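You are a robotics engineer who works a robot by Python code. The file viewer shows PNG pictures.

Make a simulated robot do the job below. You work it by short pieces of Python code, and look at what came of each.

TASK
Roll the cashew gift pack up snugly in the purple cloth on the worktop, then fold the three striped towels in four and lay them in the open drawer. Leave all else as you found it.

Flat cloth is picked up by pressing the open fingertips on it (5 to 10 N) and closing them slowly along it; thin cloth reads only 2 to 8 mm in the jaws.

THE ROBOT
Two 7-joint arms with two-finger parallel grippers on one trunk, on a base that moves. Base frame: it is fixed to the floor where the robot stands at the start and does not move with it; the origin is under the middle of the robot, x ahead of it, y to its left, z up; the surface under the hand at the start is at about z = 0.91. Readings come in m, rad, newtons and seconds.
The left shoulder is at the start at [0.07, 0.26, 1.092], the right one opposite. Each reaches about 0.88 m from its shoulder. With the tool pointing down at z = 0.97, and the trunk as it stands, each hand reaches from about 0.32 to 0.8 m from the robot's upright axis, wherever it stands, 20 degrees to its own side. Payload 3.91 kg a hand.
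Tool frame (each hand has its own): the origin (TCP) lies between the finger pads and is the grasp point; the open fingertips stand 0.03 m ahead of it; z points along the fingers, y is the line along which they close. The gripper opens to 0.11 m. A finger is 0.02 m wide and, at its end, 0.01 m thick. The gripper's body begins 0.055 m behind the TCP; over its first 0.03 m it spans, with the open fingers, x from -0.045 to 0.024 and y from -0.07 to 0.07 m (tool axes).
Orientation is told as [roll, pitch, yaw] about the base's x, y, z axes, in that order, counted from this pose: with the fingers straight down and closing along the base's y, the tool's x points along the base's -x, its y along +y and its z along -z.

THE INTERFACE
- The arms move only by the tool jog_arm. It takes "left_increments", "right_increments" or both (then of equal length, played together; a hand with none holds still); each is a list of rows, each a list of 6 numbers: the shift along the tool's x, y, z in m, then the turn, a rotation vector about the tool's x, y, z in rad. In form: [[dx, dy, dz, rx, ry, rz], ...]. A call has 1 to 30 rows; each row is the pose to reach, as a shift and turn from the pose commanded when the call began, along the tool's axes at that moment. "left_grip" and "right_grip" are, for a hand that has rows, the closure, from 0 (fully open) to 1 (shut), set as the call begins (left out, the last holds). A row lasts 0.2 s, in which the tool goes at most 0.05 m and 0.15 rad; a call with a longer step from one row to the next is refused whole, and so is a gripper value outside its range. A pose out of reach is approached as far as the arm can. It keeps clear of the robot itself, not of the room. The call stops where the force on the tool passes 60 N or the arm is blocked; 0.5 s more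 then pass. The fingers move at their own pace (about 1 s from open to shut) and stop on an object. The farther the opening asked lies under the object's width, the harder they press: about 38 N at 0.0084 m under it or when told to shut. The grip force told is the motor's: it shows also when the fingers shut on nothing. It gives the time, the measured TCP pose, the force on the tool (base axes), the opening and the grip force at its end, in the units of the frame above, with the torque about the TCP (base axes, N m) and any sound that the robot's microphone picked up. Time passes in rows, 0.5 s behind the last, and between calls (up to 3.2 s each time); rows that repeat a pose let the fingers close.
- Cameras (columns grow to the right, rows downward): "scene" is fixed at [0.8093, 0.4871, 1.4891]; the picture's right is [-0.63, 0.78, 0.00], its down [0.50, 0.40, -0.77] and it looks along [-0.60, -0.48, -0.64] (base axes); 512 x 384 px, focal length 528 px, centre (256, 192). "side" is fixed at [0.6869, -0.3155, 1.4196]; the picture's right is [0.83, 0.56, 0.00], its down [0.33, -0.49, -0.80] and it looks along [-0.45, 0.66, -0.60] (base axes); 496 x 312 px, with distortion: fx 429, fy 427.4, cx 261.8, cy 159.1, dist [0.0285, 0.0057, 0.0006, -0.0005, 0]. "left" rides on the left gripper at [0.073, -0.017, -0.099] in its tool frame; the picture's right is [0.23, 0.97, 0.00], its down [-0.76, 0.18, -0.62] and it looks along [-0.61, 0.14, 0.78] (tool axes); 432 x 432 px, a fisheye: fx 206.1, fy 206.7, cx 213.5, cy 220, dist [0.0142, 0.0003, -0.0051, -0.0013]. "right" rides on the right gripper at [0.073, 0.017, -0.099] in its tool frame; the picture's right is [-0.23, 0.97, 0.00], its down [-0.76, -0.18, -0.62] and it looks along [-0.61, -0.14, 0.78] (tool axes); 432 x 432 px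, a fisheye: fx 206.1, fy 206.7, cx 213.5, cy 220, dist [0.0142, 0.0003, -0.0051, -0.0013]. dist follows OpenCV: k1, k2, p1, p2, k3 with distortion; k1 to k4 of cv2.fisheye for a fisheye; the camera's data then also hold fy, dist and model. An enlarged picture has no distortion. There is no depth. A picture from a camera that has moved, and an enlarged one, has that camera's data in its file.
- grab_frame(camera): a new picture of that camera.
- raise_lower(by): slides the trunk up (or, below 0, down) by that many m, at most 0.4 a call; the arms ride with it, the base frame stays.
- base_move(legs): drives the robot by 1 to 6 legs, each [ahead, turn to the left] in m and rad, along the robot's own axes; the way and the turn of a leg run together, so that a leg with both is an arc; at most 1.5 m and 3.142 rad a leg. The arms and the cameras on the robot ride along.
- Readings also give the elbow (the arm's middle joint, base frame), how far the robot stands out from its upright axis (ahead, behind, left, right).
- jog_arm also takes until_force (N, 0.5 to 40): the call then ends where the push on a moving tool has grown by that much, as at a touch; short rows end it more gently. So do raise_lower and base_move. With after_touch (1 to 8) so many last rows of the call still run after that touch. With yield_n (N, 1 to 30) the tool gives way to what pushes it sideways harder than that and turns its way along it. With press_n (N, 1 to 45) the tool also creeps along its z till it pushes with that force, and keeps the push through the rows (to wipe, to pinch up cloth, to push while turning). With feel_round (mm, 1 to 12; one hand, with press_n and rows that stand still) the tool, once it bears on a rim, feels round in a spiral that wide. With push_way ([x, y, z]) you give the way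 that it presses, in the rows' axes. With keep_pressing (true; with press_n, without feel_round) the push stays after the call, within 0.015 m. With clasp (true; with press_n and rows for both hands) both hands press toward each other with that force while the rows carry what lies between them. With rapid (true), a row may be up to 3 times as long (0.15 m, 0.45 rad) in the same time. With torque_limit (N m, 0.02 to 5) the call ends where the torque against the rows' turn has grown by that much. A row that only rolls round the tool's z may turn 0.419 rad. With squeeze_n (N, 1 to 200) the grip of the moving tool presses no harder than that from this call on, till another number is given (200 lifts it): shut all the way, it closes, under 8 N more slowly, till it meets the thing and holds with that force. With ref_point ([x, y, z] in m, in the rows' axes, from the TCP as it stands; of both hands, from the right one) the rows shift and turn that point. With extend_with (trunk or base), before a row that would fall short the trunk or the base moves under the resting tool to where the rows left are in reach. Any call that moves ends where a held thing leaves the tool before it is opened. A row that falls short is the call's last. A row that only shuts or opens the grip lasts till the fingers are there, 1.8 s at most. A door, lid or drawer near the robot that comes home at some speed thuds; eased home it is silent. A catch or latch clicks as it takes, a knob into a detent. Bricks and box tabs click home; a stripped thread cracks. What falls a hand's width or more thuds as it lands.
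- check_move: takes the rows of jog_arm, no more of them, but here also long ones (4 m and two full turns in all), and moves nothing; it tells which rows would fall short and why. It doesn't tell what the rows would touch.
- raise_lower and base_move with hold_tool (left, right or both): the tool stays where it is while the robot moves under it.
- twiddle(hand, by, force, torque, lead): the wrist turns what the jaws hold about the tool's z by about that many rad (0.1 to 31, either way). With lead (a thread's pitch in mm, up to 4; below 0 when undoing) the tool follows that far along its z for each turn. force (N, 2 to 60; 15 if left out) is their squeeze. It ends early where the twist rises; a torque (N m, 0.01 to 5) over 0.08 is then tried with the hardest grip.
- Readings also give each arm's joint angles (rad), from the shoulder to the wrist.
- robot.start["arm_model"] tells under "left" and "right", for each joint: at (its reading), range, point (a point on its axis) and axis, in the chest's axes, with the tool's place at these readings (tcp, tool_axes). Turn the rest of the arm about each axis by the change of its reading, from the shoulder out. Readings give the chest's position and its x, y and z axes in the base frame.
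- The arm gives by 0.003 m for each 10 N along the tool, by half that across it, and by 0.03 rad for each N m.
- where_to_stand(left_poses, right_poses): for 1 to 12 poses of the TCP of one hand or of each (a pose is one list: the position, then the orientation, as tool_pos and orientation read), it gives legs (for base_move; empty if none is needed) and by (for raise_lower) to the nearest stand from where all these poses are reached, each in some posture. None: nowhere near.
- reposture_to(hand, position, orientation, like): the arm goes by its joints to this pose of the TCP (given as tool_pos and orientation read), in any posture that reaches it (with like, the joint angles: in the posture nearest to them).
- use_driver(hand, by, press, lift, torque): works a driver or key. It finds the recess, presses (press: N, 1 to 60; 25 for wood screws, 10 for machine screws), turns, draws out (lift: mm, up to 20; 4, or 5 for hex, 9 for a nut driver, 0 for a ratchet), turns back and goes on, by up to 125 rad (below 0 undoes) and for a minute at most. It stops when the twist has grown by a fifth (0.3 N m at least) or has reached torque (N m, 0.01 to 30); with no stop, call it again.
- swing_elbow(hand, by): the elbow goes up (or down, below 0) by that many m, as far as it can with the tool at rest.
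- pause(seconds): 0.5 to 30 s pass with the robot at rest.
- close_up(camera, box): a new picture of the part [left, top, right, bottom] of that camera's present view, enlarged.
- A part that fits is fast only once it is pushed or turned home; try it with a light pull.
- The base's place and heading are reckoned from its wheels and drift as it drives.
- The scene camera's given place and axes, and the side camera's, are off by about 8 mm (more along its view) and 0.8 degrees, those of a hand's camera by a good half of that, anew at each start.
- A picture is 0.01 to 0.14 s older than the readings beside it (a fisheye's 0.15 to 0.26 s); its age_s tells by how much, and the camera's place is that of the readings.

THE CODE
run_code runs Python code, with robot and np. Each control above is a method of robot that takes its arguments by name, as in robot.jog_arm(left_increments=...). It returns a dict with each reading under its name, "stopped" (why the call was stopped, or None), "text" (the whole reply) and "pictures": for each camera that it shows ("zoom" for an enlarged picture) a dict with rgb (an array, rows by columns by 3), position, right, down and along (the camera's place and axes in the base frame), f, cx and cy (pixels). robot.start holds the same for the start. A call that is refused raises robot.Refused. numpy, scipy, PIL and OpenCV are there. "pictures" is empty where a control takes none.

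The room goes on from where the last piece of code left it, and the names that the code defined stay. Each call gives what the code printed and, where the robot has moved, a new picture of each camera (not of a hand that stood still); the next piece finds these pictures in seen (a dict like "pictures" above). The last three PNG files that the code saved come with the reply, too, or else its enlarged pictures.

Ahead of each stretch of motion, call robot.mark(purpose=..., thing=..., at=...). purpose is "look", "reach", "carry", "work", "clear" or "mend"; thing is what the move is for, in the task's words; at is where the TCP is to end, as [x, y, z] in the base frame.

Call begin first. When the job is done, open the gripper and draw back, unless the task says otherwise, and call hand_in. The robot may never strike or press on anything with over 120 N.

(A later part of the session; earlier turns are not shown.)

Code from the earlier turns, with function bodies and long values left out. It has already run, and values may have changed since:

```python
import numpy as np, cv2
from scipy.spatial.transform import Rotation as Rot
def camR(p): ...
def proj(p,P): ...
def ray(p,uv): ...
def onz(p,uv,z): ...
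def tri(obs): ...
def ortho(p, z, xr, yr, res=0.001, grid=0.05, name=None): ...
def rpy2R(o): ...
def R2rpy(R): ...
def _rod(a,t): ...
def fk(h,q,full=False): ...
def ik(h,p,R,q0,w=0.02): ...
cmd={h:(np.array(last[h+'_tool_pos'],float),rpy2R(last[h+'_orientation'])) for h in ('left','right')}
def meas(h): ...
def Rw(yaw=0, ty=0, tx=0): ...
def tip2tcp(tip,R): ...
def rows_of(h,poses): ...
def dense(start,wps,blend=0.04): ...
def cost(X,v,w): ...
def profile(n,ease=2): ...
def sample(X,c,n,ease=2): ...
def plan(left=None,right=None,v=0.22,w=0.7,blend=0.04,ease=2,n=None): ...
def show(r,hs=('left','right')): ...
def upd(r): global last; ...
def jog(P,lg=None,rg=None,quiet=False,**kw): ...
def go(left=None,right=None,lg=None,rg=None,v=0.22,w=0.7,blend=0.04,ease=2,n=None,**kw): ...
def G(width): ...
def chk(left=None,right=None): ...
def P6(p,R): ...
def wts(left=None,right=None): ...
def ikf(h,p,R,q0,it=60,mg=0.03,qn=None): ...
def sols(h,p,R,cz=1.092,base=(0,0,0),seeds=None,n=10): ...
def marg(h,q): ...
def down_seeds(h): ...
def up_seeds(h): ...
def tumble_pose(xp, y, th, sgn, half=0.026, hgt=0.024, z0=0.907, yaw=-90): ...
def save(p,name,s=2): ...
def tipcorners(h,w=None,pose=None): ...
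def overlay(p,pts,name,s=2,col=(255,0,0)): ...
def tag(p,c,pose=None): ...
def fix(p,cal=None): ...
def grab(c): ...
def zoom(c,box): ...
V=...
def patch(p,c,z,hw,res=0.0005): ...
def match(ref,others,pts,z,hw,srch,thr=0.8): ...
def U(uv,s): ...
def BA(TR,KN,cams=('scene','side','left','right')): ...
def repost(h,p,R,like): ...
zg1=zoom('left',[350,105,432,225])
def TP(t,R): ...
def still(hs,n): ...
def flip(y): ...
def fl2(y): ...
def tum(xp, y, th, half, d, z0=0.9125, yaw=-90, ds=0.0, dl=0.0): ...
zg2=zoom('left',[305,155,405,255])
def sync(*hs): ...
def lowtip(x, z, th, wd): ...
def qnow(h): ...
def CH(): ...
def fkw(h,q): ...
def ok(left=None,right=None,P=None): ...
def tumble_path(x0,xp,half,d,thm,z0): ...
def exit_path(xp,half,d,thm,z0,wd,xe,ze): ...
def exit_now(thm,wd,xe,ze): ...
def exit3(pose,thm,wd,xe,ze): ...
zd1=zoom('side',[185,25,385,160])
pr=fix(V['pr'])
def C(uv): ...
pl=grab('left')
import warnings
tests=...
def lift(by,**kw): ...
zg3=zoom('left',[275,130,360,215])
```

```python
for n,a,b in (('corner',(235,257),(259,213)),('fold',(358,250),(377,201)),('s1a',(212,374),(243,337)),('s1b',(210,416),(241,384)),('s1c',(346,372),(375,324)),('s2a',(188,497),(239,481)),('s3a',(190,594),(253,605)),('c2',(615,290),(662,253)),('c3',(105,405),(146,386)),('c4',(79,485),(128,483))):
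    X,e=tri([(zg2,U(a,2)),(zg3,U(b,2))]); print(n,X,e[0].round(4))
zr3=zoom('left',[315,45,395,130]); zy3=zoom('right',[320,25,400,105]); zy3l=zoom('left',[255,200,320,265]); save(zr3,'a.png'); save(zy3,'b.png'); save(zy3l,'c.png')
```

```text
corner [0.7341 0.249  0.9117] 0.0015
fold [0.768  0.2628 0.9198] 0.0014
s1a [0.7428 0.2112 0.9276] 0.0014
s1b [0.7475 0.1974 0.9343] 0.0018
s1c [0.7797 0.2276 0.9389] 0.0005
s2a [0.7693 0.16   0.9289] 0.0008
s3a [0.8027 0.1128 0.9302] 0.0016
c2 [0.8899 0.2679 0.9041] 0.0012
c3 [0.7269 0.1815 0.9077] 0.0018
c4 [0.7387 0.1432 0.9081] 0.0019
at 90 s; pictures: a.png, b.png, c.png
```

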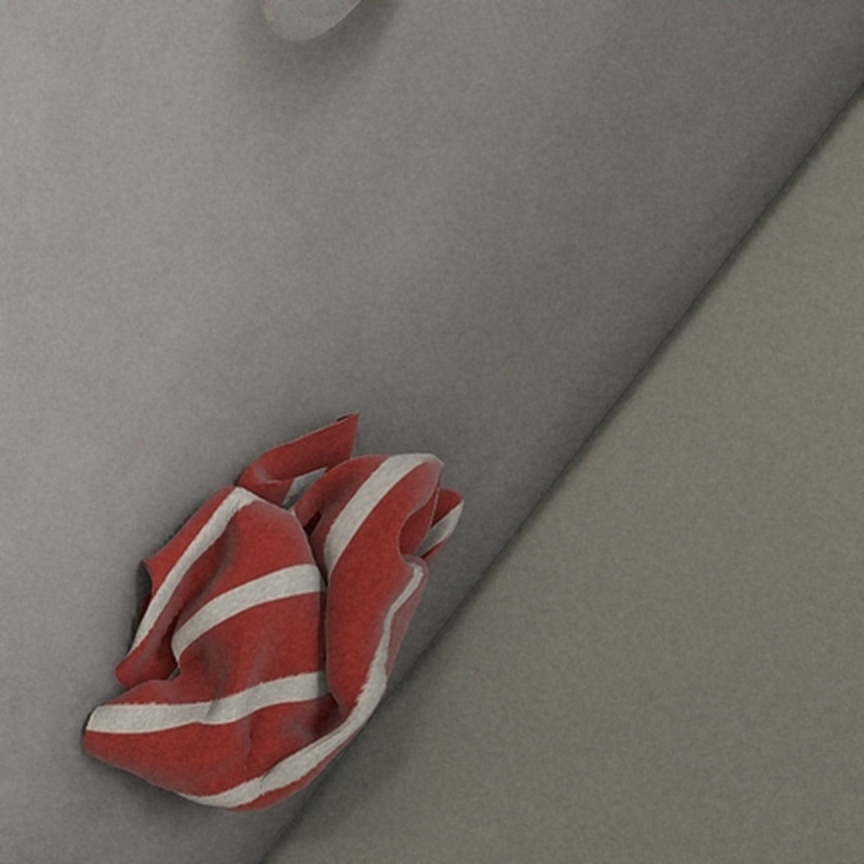

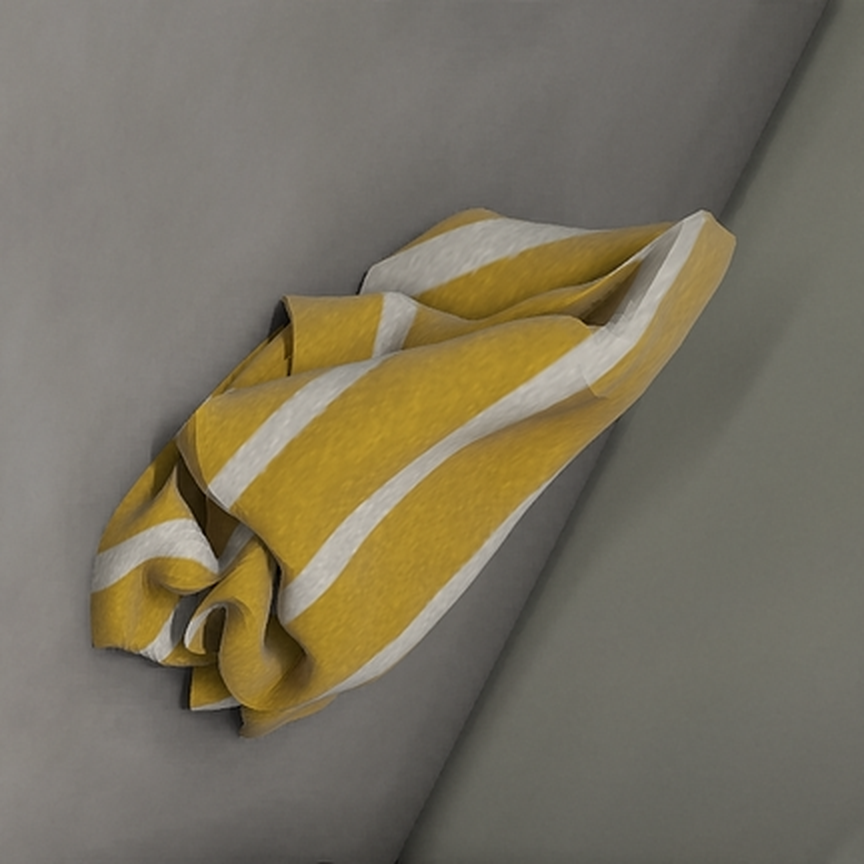

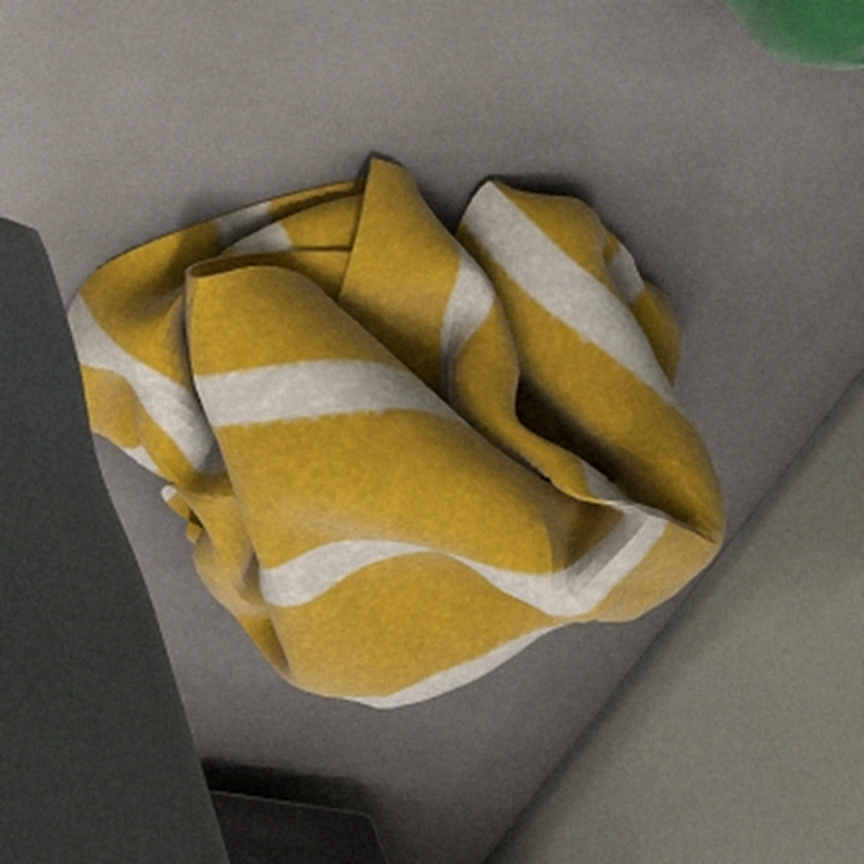

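```python
def Rzy(z,y):
    z=np.array(z,float); z/=np.linalg.norm(z); y=np.array(y,float); y=y-z*(y@z); y/=np.linalg.norm(y); return np.c_[np.cross(y,z),y,z]
def Rh(head,tilt):
    # fingers lean toward heading (deg) by tilt; they close in that upright plane, tool +y ahead/up
    h=np.radians(head); t=np.radians(tilt); d=np.array([np.cos(h),np.sin(h),0])
    return Rzy(d*np.sin(t)+[0,0,-np.cos(t)],d*np.cos(t)+[0,0,np.sin(t)])
def mv(left=None,right=None,lg=None,rg=None,v=0.22,w=0.7,blend=0.04,ease=2,n=None,**kw):
    P=plan(left,right,v,w,blend,ease,n)
    if not ok(P=P): raise RuntimeError('out of reach; not moved')
    r=jog(P,lg,rg,**kw)
    return r
sync()
Rg=Rh(-25,45)
robot.mark(purpose='reach',thing='green striped towel',at=list(tip2tcp([0.735,0.246,0.925],Rg)))
r=mv(left=[TP([0.66,0.275,1.02],Rg),TP([0.69,0.266,0.96],Rg)],lg=G(0.03))
zg4=zoom('left',[150,110,330,290]); save(zg4,'a.png',2.2)
```

```text
left [0.671  0.2761 0.9815] [  44.9    0.  -114.8] F [0.0, 0.5, 1.1] w 0.0298 g 0.0 q [1.627, 0.764, -2.14, 1.641, -0.304, -0.298, 0.318]
t 93.1 stopped None
at 93 s; pictures: scene, left, side, a.png
```

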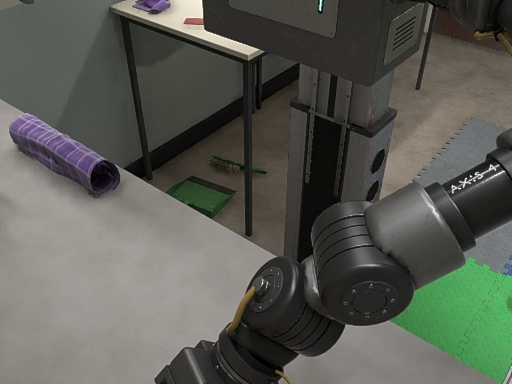

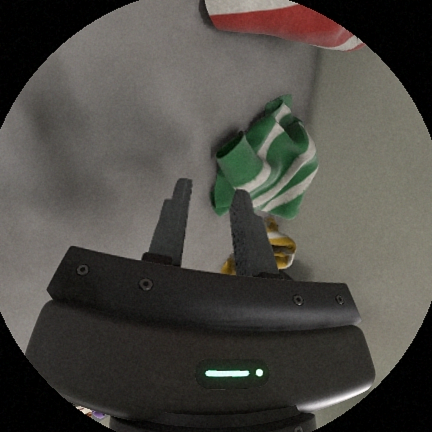

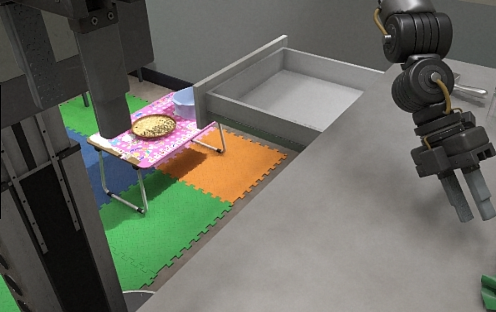

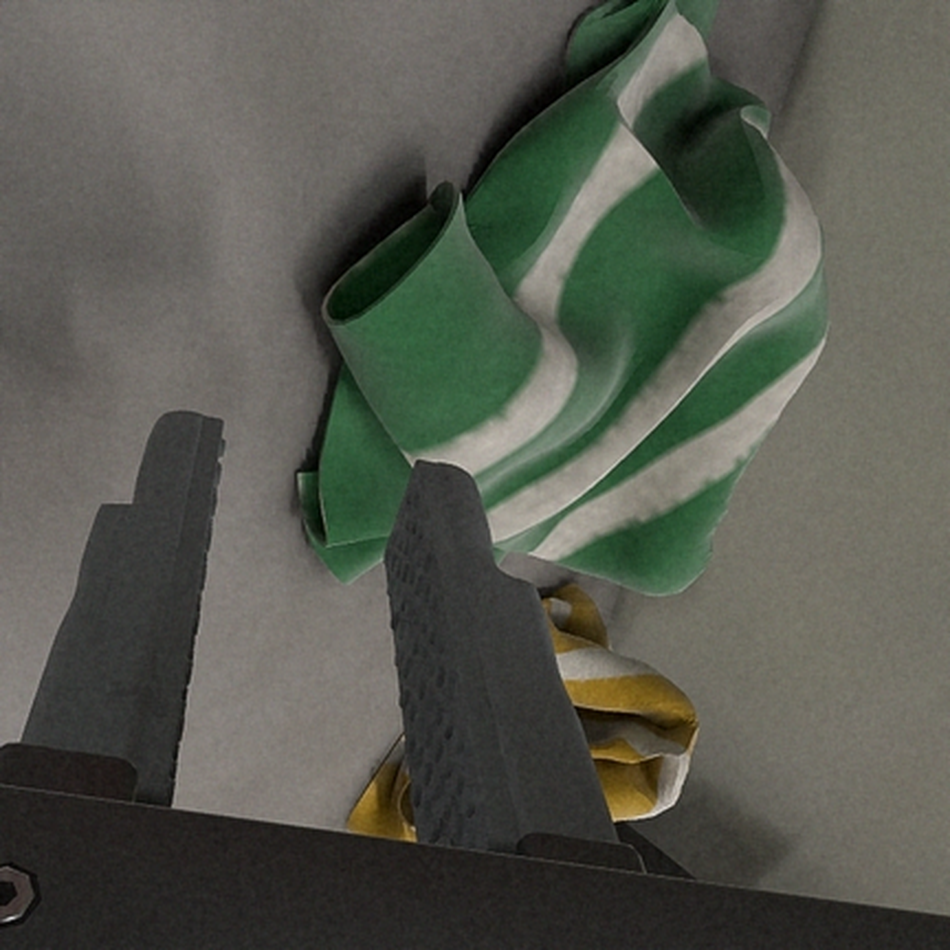

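```python
za=zoom('left',[190,160,262,232]); save(za,'a.png',2.2)
zb=zoom('side',[440,255,496,312]); save(zb,'b.png',2)
print(tri([(zg4,U((328,546),2.2)),(zg2,U((105,405),2)),(zg3,U((146,386),2)),(zg1,U((581,597),2))]))
print(tri([(zg4,U((345,583),2.2)),(zg2,U((79,485),2)),(zg3,U((128,483),2)),(zg1,U((523,673),2))]))
print(tri([(zg4,U((298,473),2.2)),(zg2,U((126,365),2)),(zg3,U((166,340),2)),(zg1,U((603,563),2))]))
print(tri([(zg4,U((325,318),2.2)),(zg2,U((235,257),2)),(zg3,U((259,213),2))]))
```

```text
(array([0.7204, 0.1867, 0.9209]), array([0.0031, 0.0028, 0.0032, 0.0013]))
(array([0.7347, 0.1477, 0.9147]), array([0.0015, 0.0007, 0.0036, 0.0024]))
(array([0.7251, 0.2021, 0.9103]), array([0.0025, 0.0015, 0.0038, 0.0029]))
(array([0.7348, 0.2493, 0.913 ]), array([0.0026, 0.0017, 0.0023]))
at 93 s; pictures: a.png, b.png
```

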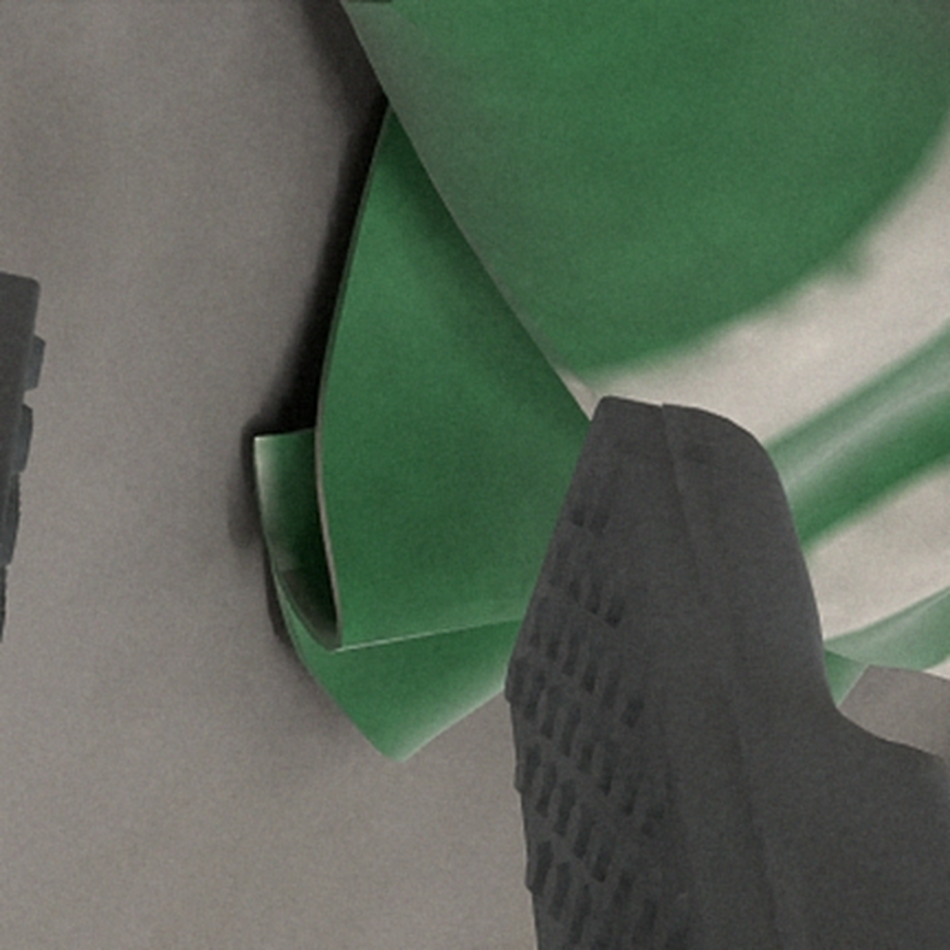

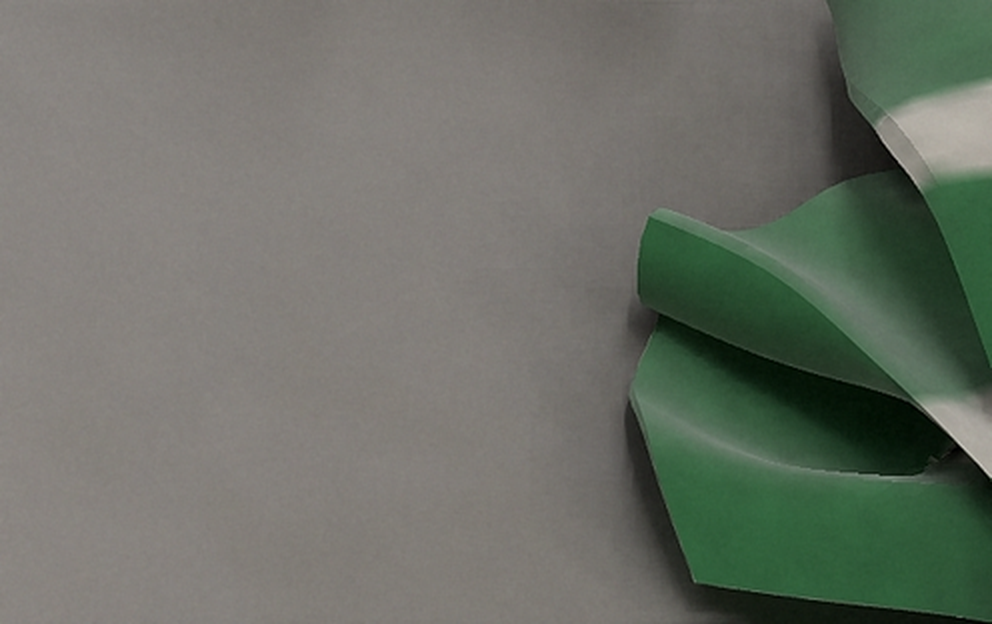

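```python
c4,e=tri([(za,U((395,762),2.2)),(zb,U((695,581),2)),(zg2,U((79,485),2))]); print(c4,e)
print(tri([(za,U((272,565),2.2)),(zb,U((632,395),2))]))
print(tri([(za,U((336,650),2.2)),(zb,U((655,210),2))]))
for z in (0.915,0.925): print(onz(zb,U((985,620),2),z),onz(zg3,U((200,484),2),z))
```

```text
[0.7348 0.1502 0.9163] [0.0015 0.0032 0.0019]
(array([0.726 , 0.1848, 0.9088]), array([0.0005, 0.0005]))
(array([0.7189, 0.1971, 0.9282]), array([0.001, 0.001]))
[0.7683 0.1684 0.915 ] [0.7626 0.15   0.915 ]
[0.7665 0.159  0.925 ] [0.7569 0.1534 0.925 ]
at 93 s; pictures: none, as the robot has not moved
```

```python
ZT=0.9112
def pinch_pose(pt,ydir,lean=(0,0),h=0.0):
    # lowest edge of the fingertips at pt (x,y), h above the worktop; closing along ydir; lean = tangent of the lean as a vector
    y=np.array([ydir[0],ydir[1],0.]); y/=np.linalg.norm(y); l=np.array([lean[0],lean[1],0.]); l-=y*(l@y)
    R=Rzy(l+[0,0,-1],y); s=np.sign(R[2,0]) if abs(R[2,0])>0.03 else 0
    tip=np.array([pt[0],pt[1],ZT+h])+s*0.01*R[:,0]
    return TP(tip,R)
A=np.array([0.97,0.25]); B=np.array([-0.25,0.97])
pt=c4[:2]+0.009*A+0.015*B
sync()
hov=pinch_pose(pt-0.006*A,-B,0.38*A,0.022)
robot.mark(purpose='reach',thing='green striped towel',at=list(pinch_pose(pt,-B,0.38*A)[0]))
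r=mv(left=[pinch_pose(pt-0.025*A,-B,0.45*A,0.05),hov],lg=G(0.024),blend=0.02)
za=zoom('left',[150,130,280,260]); zb=zoom('side',[426,242,496,312])
tcn=tipcorners('left',pose=pinch_pose(pt,-B,0.38*A))
overlay(za,tcn,'a.png',2.2); overlay(zb,tcn,'b.png',2)
```

```text
left [0.7324 0.1662 0.9663] [   0.1   21.1 -165.5] F [-0.2, 0.3, 0.3] w 0.0238 g 0.0 q [1.618, 0.063, -2.166, 0.869, -0.972, 0.072, -0.398]
t 95.8 stopped None
at 96 s; pictures: scene, left, side, a.png, b.png
```

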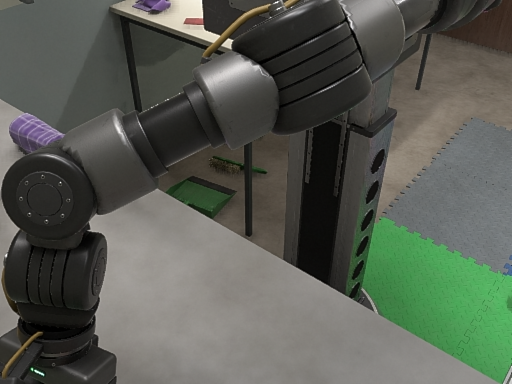

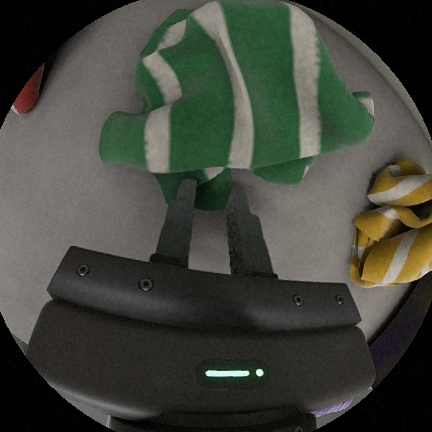

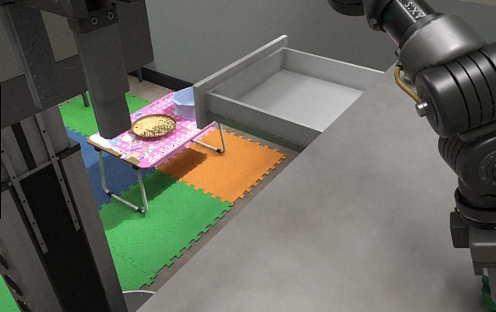

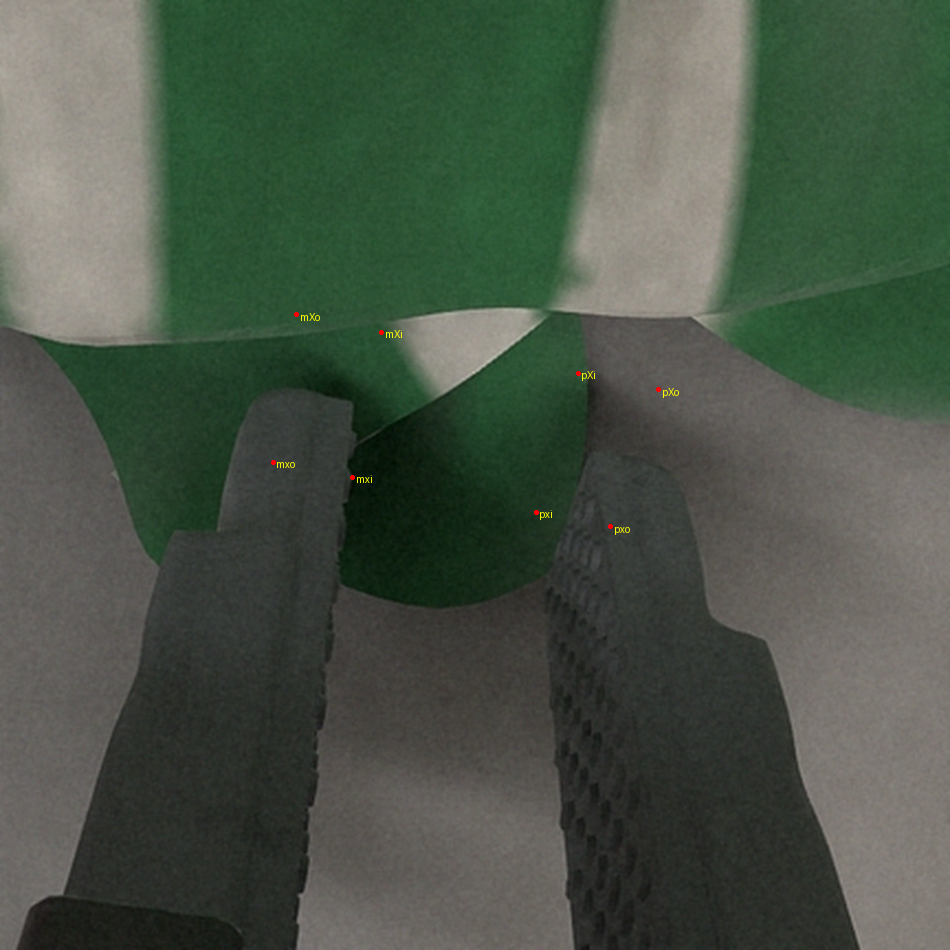

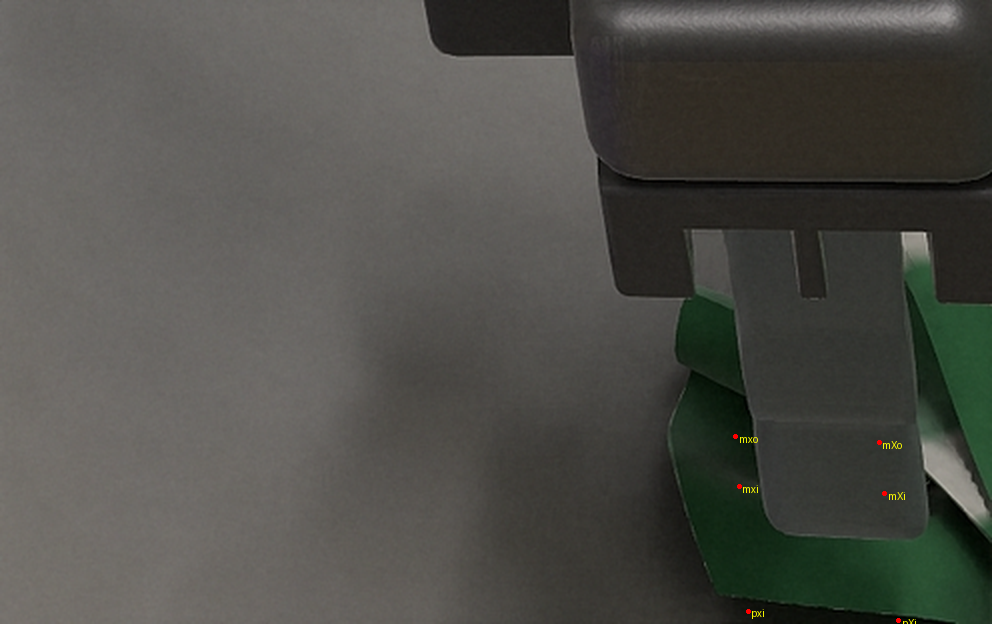

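```python
def pinch(hs,press=6,sq=25,n1=3,n2=6):
    hs=[hs] if isinstance(hs,str) else hs
    r=jog(still(hs,n1),press_n=press,quiet=True)
    f=[r[h+'_ft_force'] for h in hs]
    if min(x[2] for x in f)<0.55*press: r=jog(still(hs,3),press_n=press,quiet=True); f=[r[h+'_ft_force'] for h in hs]
    print('pressed',f,[r[h+'_tool_pos'][2] for h in hs])
    r=jog(still(hs,n2),lg=1 if 'left' in hs else None,rg=1 if 'right' in hs else None,press_n=press,squeeze_n=sq)
    return r
D=np.array([0.57,0.82]); L=np.array([0.82,-0.57])
pt=c4[:2]+0.014*D-0.003*L
sync()
r=mv(left=[pinch_pose(pt-0.009*D,-D,0.3*L,0.016),pinch_pose(pt-0.008*D,-D,0.3*L,0.007),pinch_pose(pt,-D,0.3*L,0.005)],v=0.06,blend=0.006,ease=1)
robot.mark(purpose='work',thing='green striped towel',at=list(pinch_pose(pt,-D,0.3*L)[0]))
save(zoom('left',[150,130,280,260]),'a.png')
r=pinch('left')
save(zoom('left',[150,130,280,260]),'b.png'); save(zoom('side',[426,242,496,312]),'c.png')
```

```text
left [0.7414 0.1628 0.9477] [ -0.1  16.8 145.1] F [0.2, 0.0, 0.8] w 0.0238 g 0.0 q [1.574, 0.079, -2.255, 0.702, -0.768, 0.442, -1.283]
t 98.0 stopped None
pressed [[-0.3, 1.0, 5.6]] [0.9422]
left [0.7438 0.1614 0.9425] [  0.   16.7 145.2] F [-0.7, 0.4, 6.7] w 0.0 g 6.2 q [1.553, 0.056, -2.274, 0.646, -0.759, 0.471, -1.29]
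t 106.2 stopped None
at 106 s; pictures: scene, left, side, a.png, b.png, c.png
```

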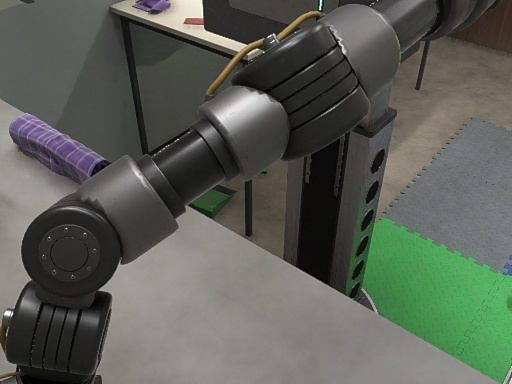

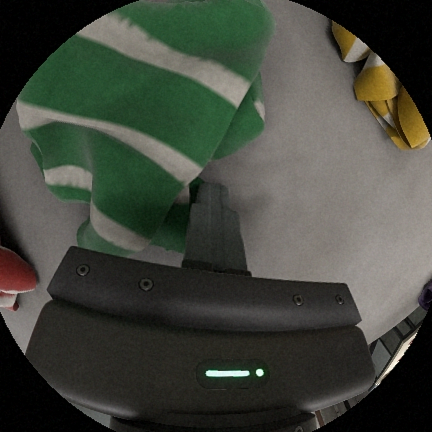

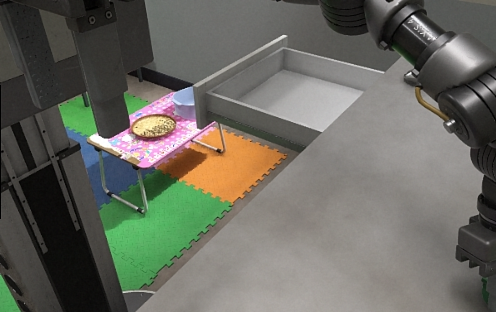

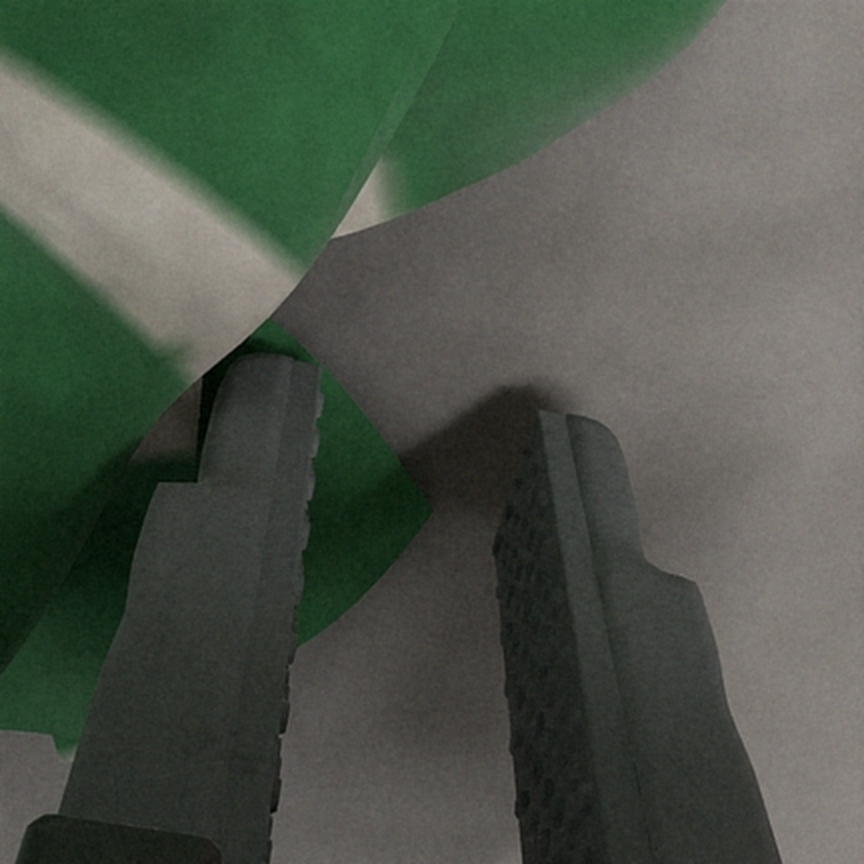

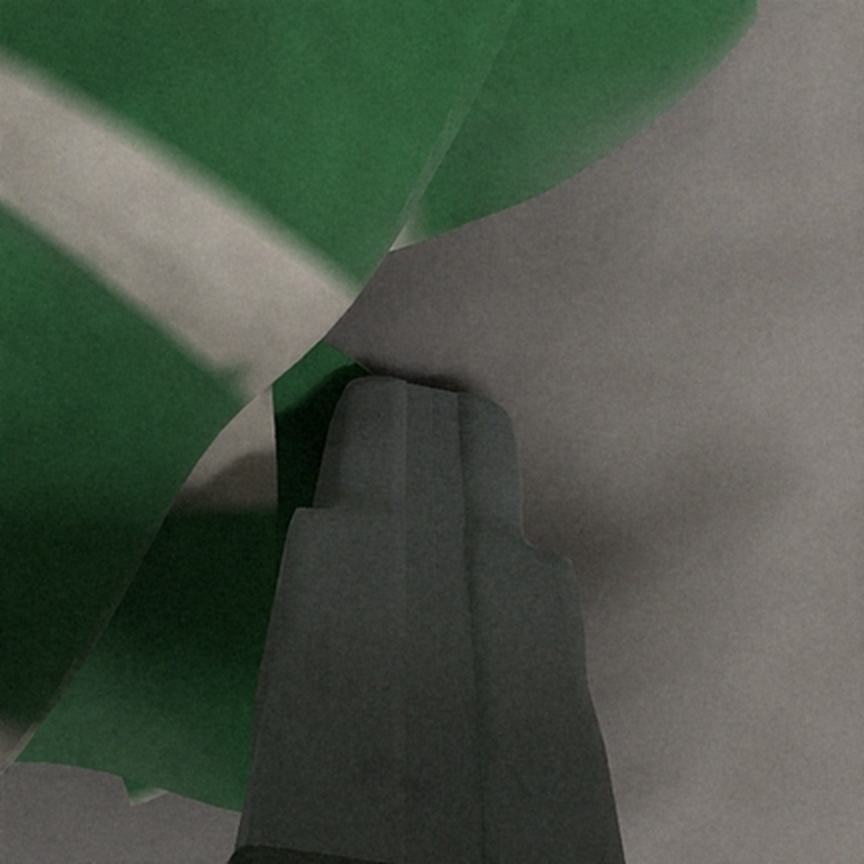

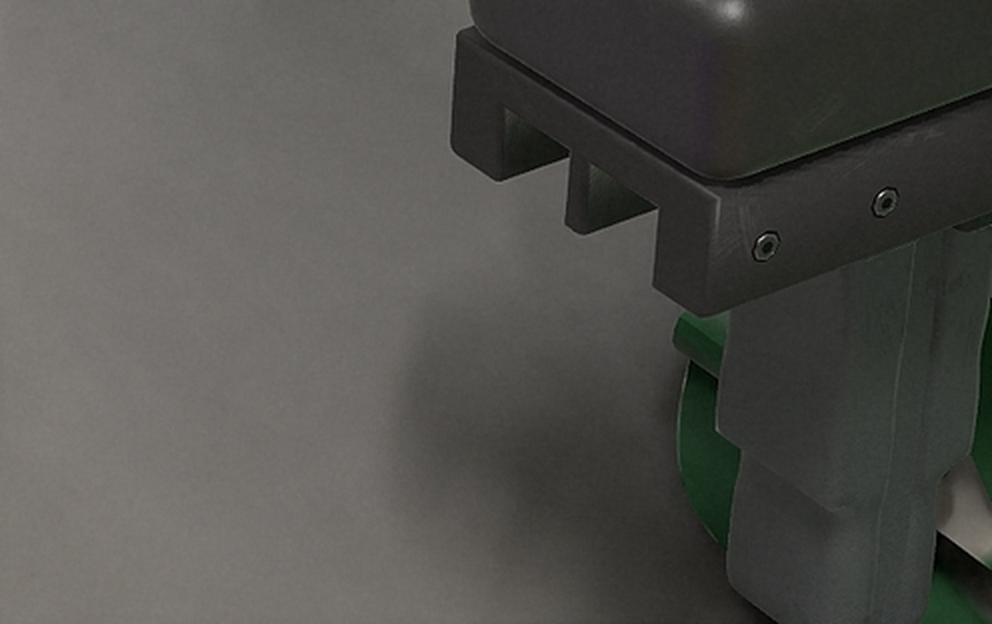

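```python
sync()
p,R=cmd['left']; ctr=(p+0.03*R[:,2]-np.sign(R[2,0])*0.01*R[:,0])[:2]; print(ctr)
pt=ctr+0.008*D
robot.mark(purpose='mend',thing='green striped towel',at=list(pinch_pose(pt,-D,0.3*L)[0]))
r=mv(left=[pinch_pose(ctr-0.002*D,-D,0.3*L,0.022)],v=0.08,ease=0,quiet=True)
r=mv(left=[pinch_pose(pt-0.001*D,-D,0.3*L,0.02),pinch_pose(pt,-D,0.3*L,0.005)],lg=G(0.034),squeeze_n=200,v=0.04,blend=0.004,ease=0)
save(zoom('left',[150,130,280,260]),'a.png'); save(zoom('side',[426,242,496,312]),'c.png')
```

```text
[0.743 0.162]
left [0.7475 0.1673 0.9458] [  0.1  16.6 145.2] F [0.0, 0.4, 1.8] w 0.034 g 0.0 q [1.538, 0.051, -2.238, 0.583, -0.803, 0.485, -1.354]
t 108.2 stopped None
at 108 s; pictures: scene, left, side, a.png, c.png
```

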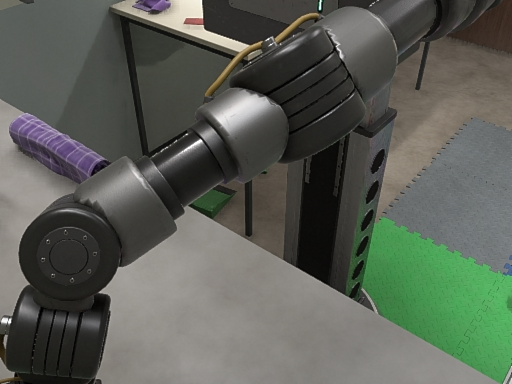

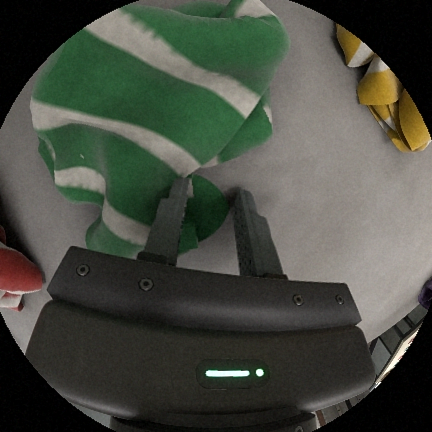

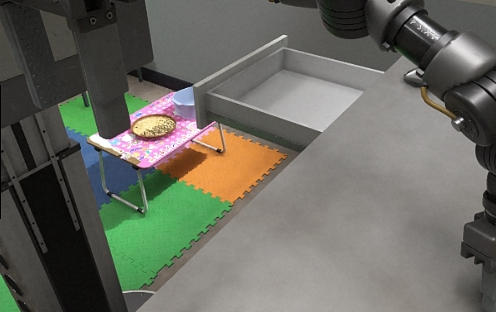

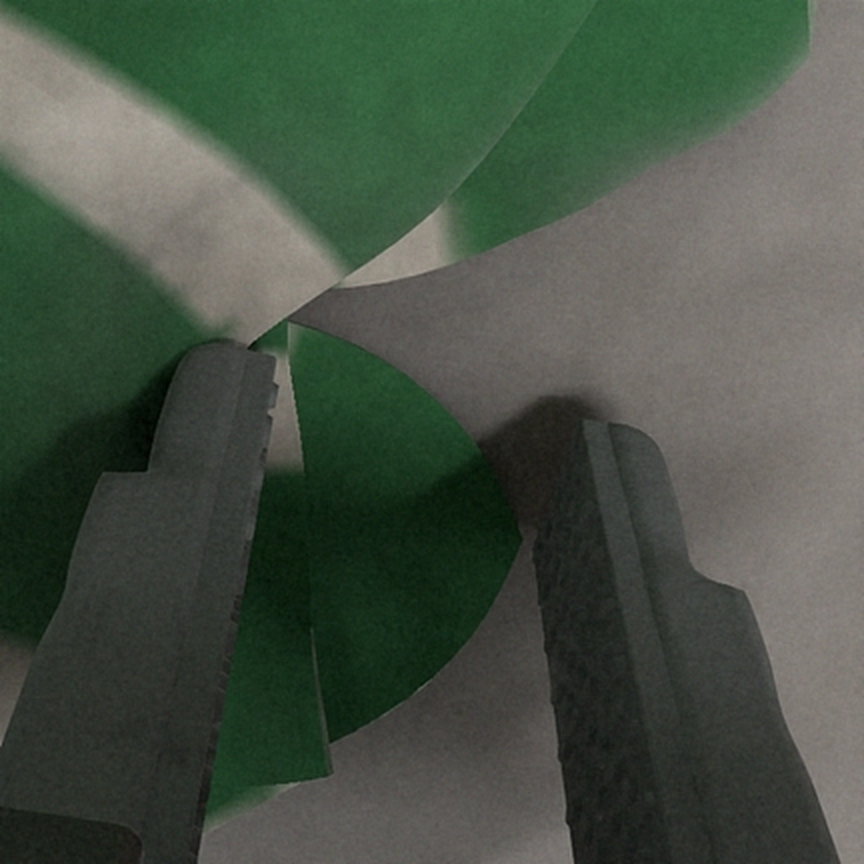

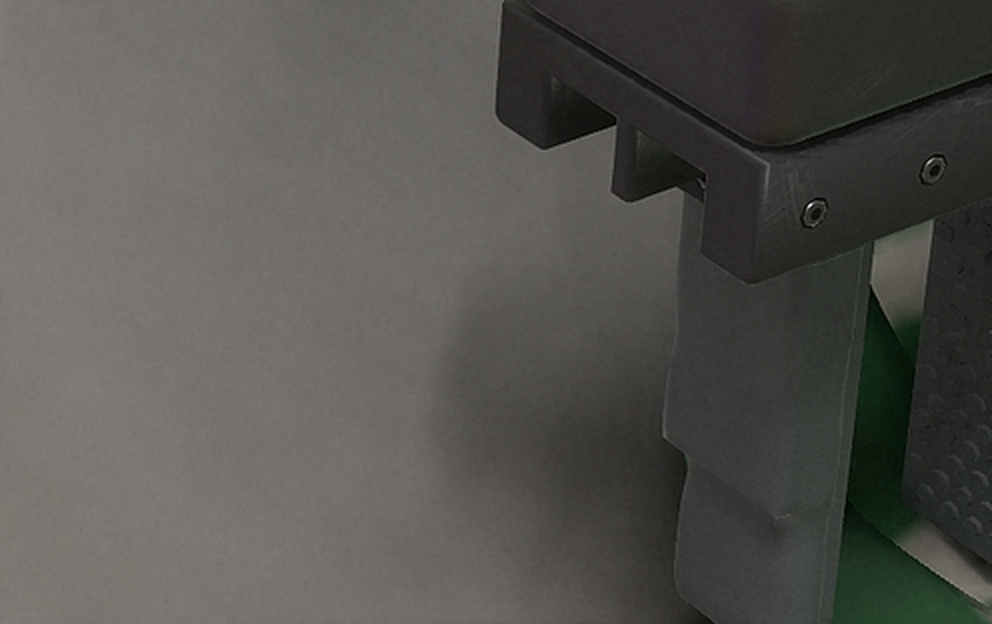

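```python
def pinch_pose(pt,ydir,lean=(0,0),h=0.0,dip=0.0):
    y=np.array([ydir[0],ydir[1],0.]); y/=np.linalg.norm(y); l=np.array([lean[0],lean[1],0.]); l-=y*(l@y)
    R=Rzy(l+[0,0,-1],y); s=np.sign(R[2,0]) if abs(R[2,0])>0.03 else 0
    if dip: R=Rot.from_rotvec(np.cross([0,0,1.],y)*dip).as_matrix()@R   # dip>0: the +y finger lower
    tip=np.array([pt[0],pt[1],ZT+h])+s*0.01*R[:,0]
    return TP(tip,R)
sync()
pt=ctr+0.0125*D
r=mv(left=[pinch_pose(pt,-D,0.3*L,0.005,0.1)],lg=G(0.025),v=0.02,w=0.2,ease=0)
print(cmd['left'][1][:,1])
save(zoom('left',[150,130,280,260]),'a.png')
r=pinch('left',press=7,n2=4)
save(zoom('left',[150,130,280,260]),'b.png')
```

```text
left [0.7497 0.1701 0.947 ] [ -5.7  16.8 143.7] F [0.0, -0.1, 0.7] w 0.024 g 0.1 q [1.56, 0.065, -2.225, 0.677, -0.815, 0.339, -1.337]
t 109.1 stopped None
[-0.5679 -0.817  -0.0998]
pressed [[-0.9, 0.3, 4.9]] [0.9437]
left [0.7519 0.1684 0.9427] [ -6.2  16.9 143.5] F [-1.2, 0.8, 6.9] w 0.0 g 4.9 q [1.543, 0.042, -2.243, 0.632, -0.806, 0.356, -1.344]
t 115.9 stopped None
at 116 s; pictures: scene, left, side, a.png, b.png
```

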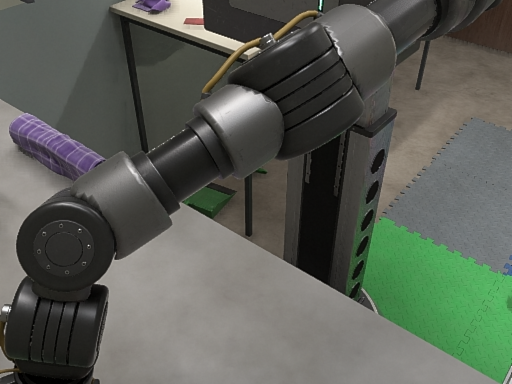

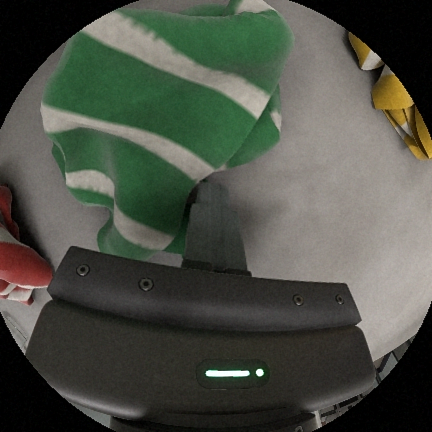

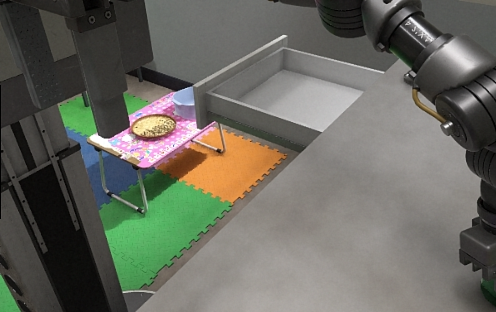

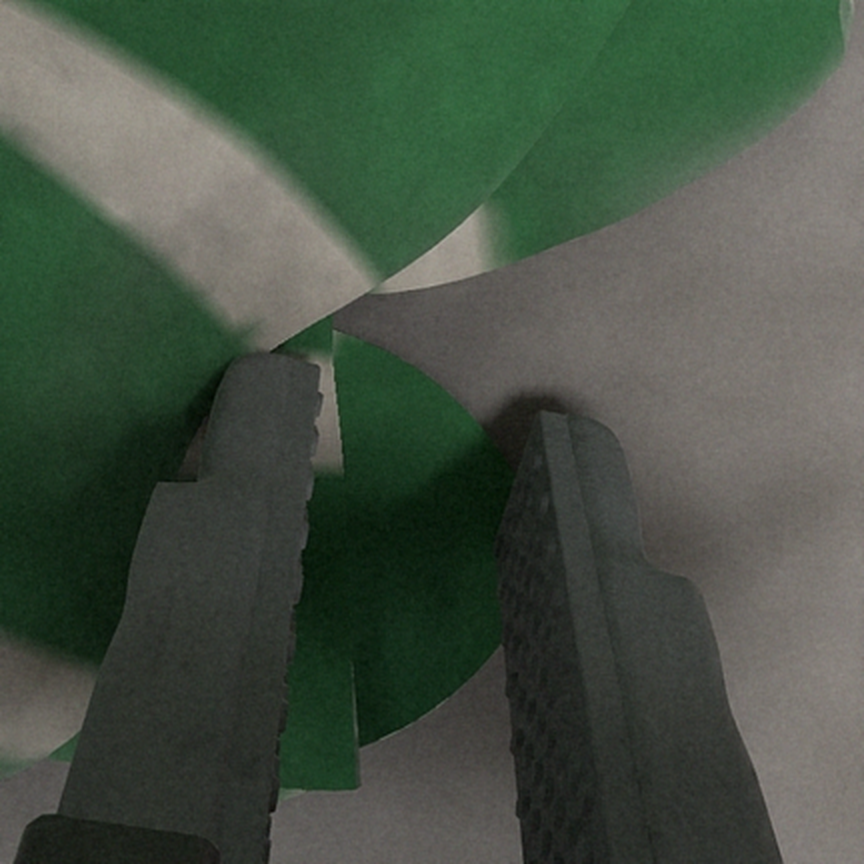

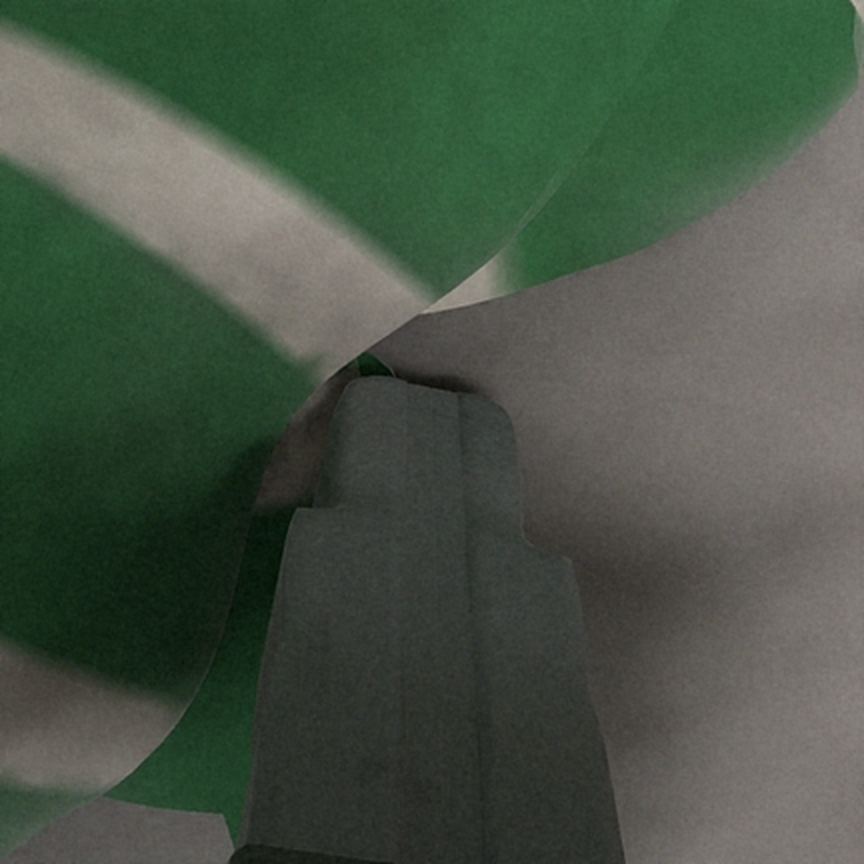

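```python
sync()
Rg=Rzy([0.27,0.0,-1],[0.95,0.3,0.25])
robot.mark(purpose='mend',thing='green striped towel',at=list(tip2tcp([0.74,0.24,0.92],Rg)))
p,R=cmd['left']
r=mv(left=[(p+[-0.005,-0.005,0.045],R),TP([0.715,0.2,0.99],Rw(-150,-15)),TP([0.725,0.24,0.985],Rg)],lg=G(0.0),blend=0.03)
za=zoom('left',[140,100,320,280]); save(za,'a.png',2.2); zb=zoom('side',[416,232,496,312]); save(zb,'b.png')
```

```text
left [0.7182 0.2407 1.0107] [ 14.2  -4.4 -73.3] F [-0.1, -0.3, 0.2] w 0.0 g 4.4 q [1.517, 0.304, -1.522, 0.831, -1.332, -0.187, 0.798]
t 120.5 stopped None
at 121 s; pictures: scene, left, side, a.png, b.png
```

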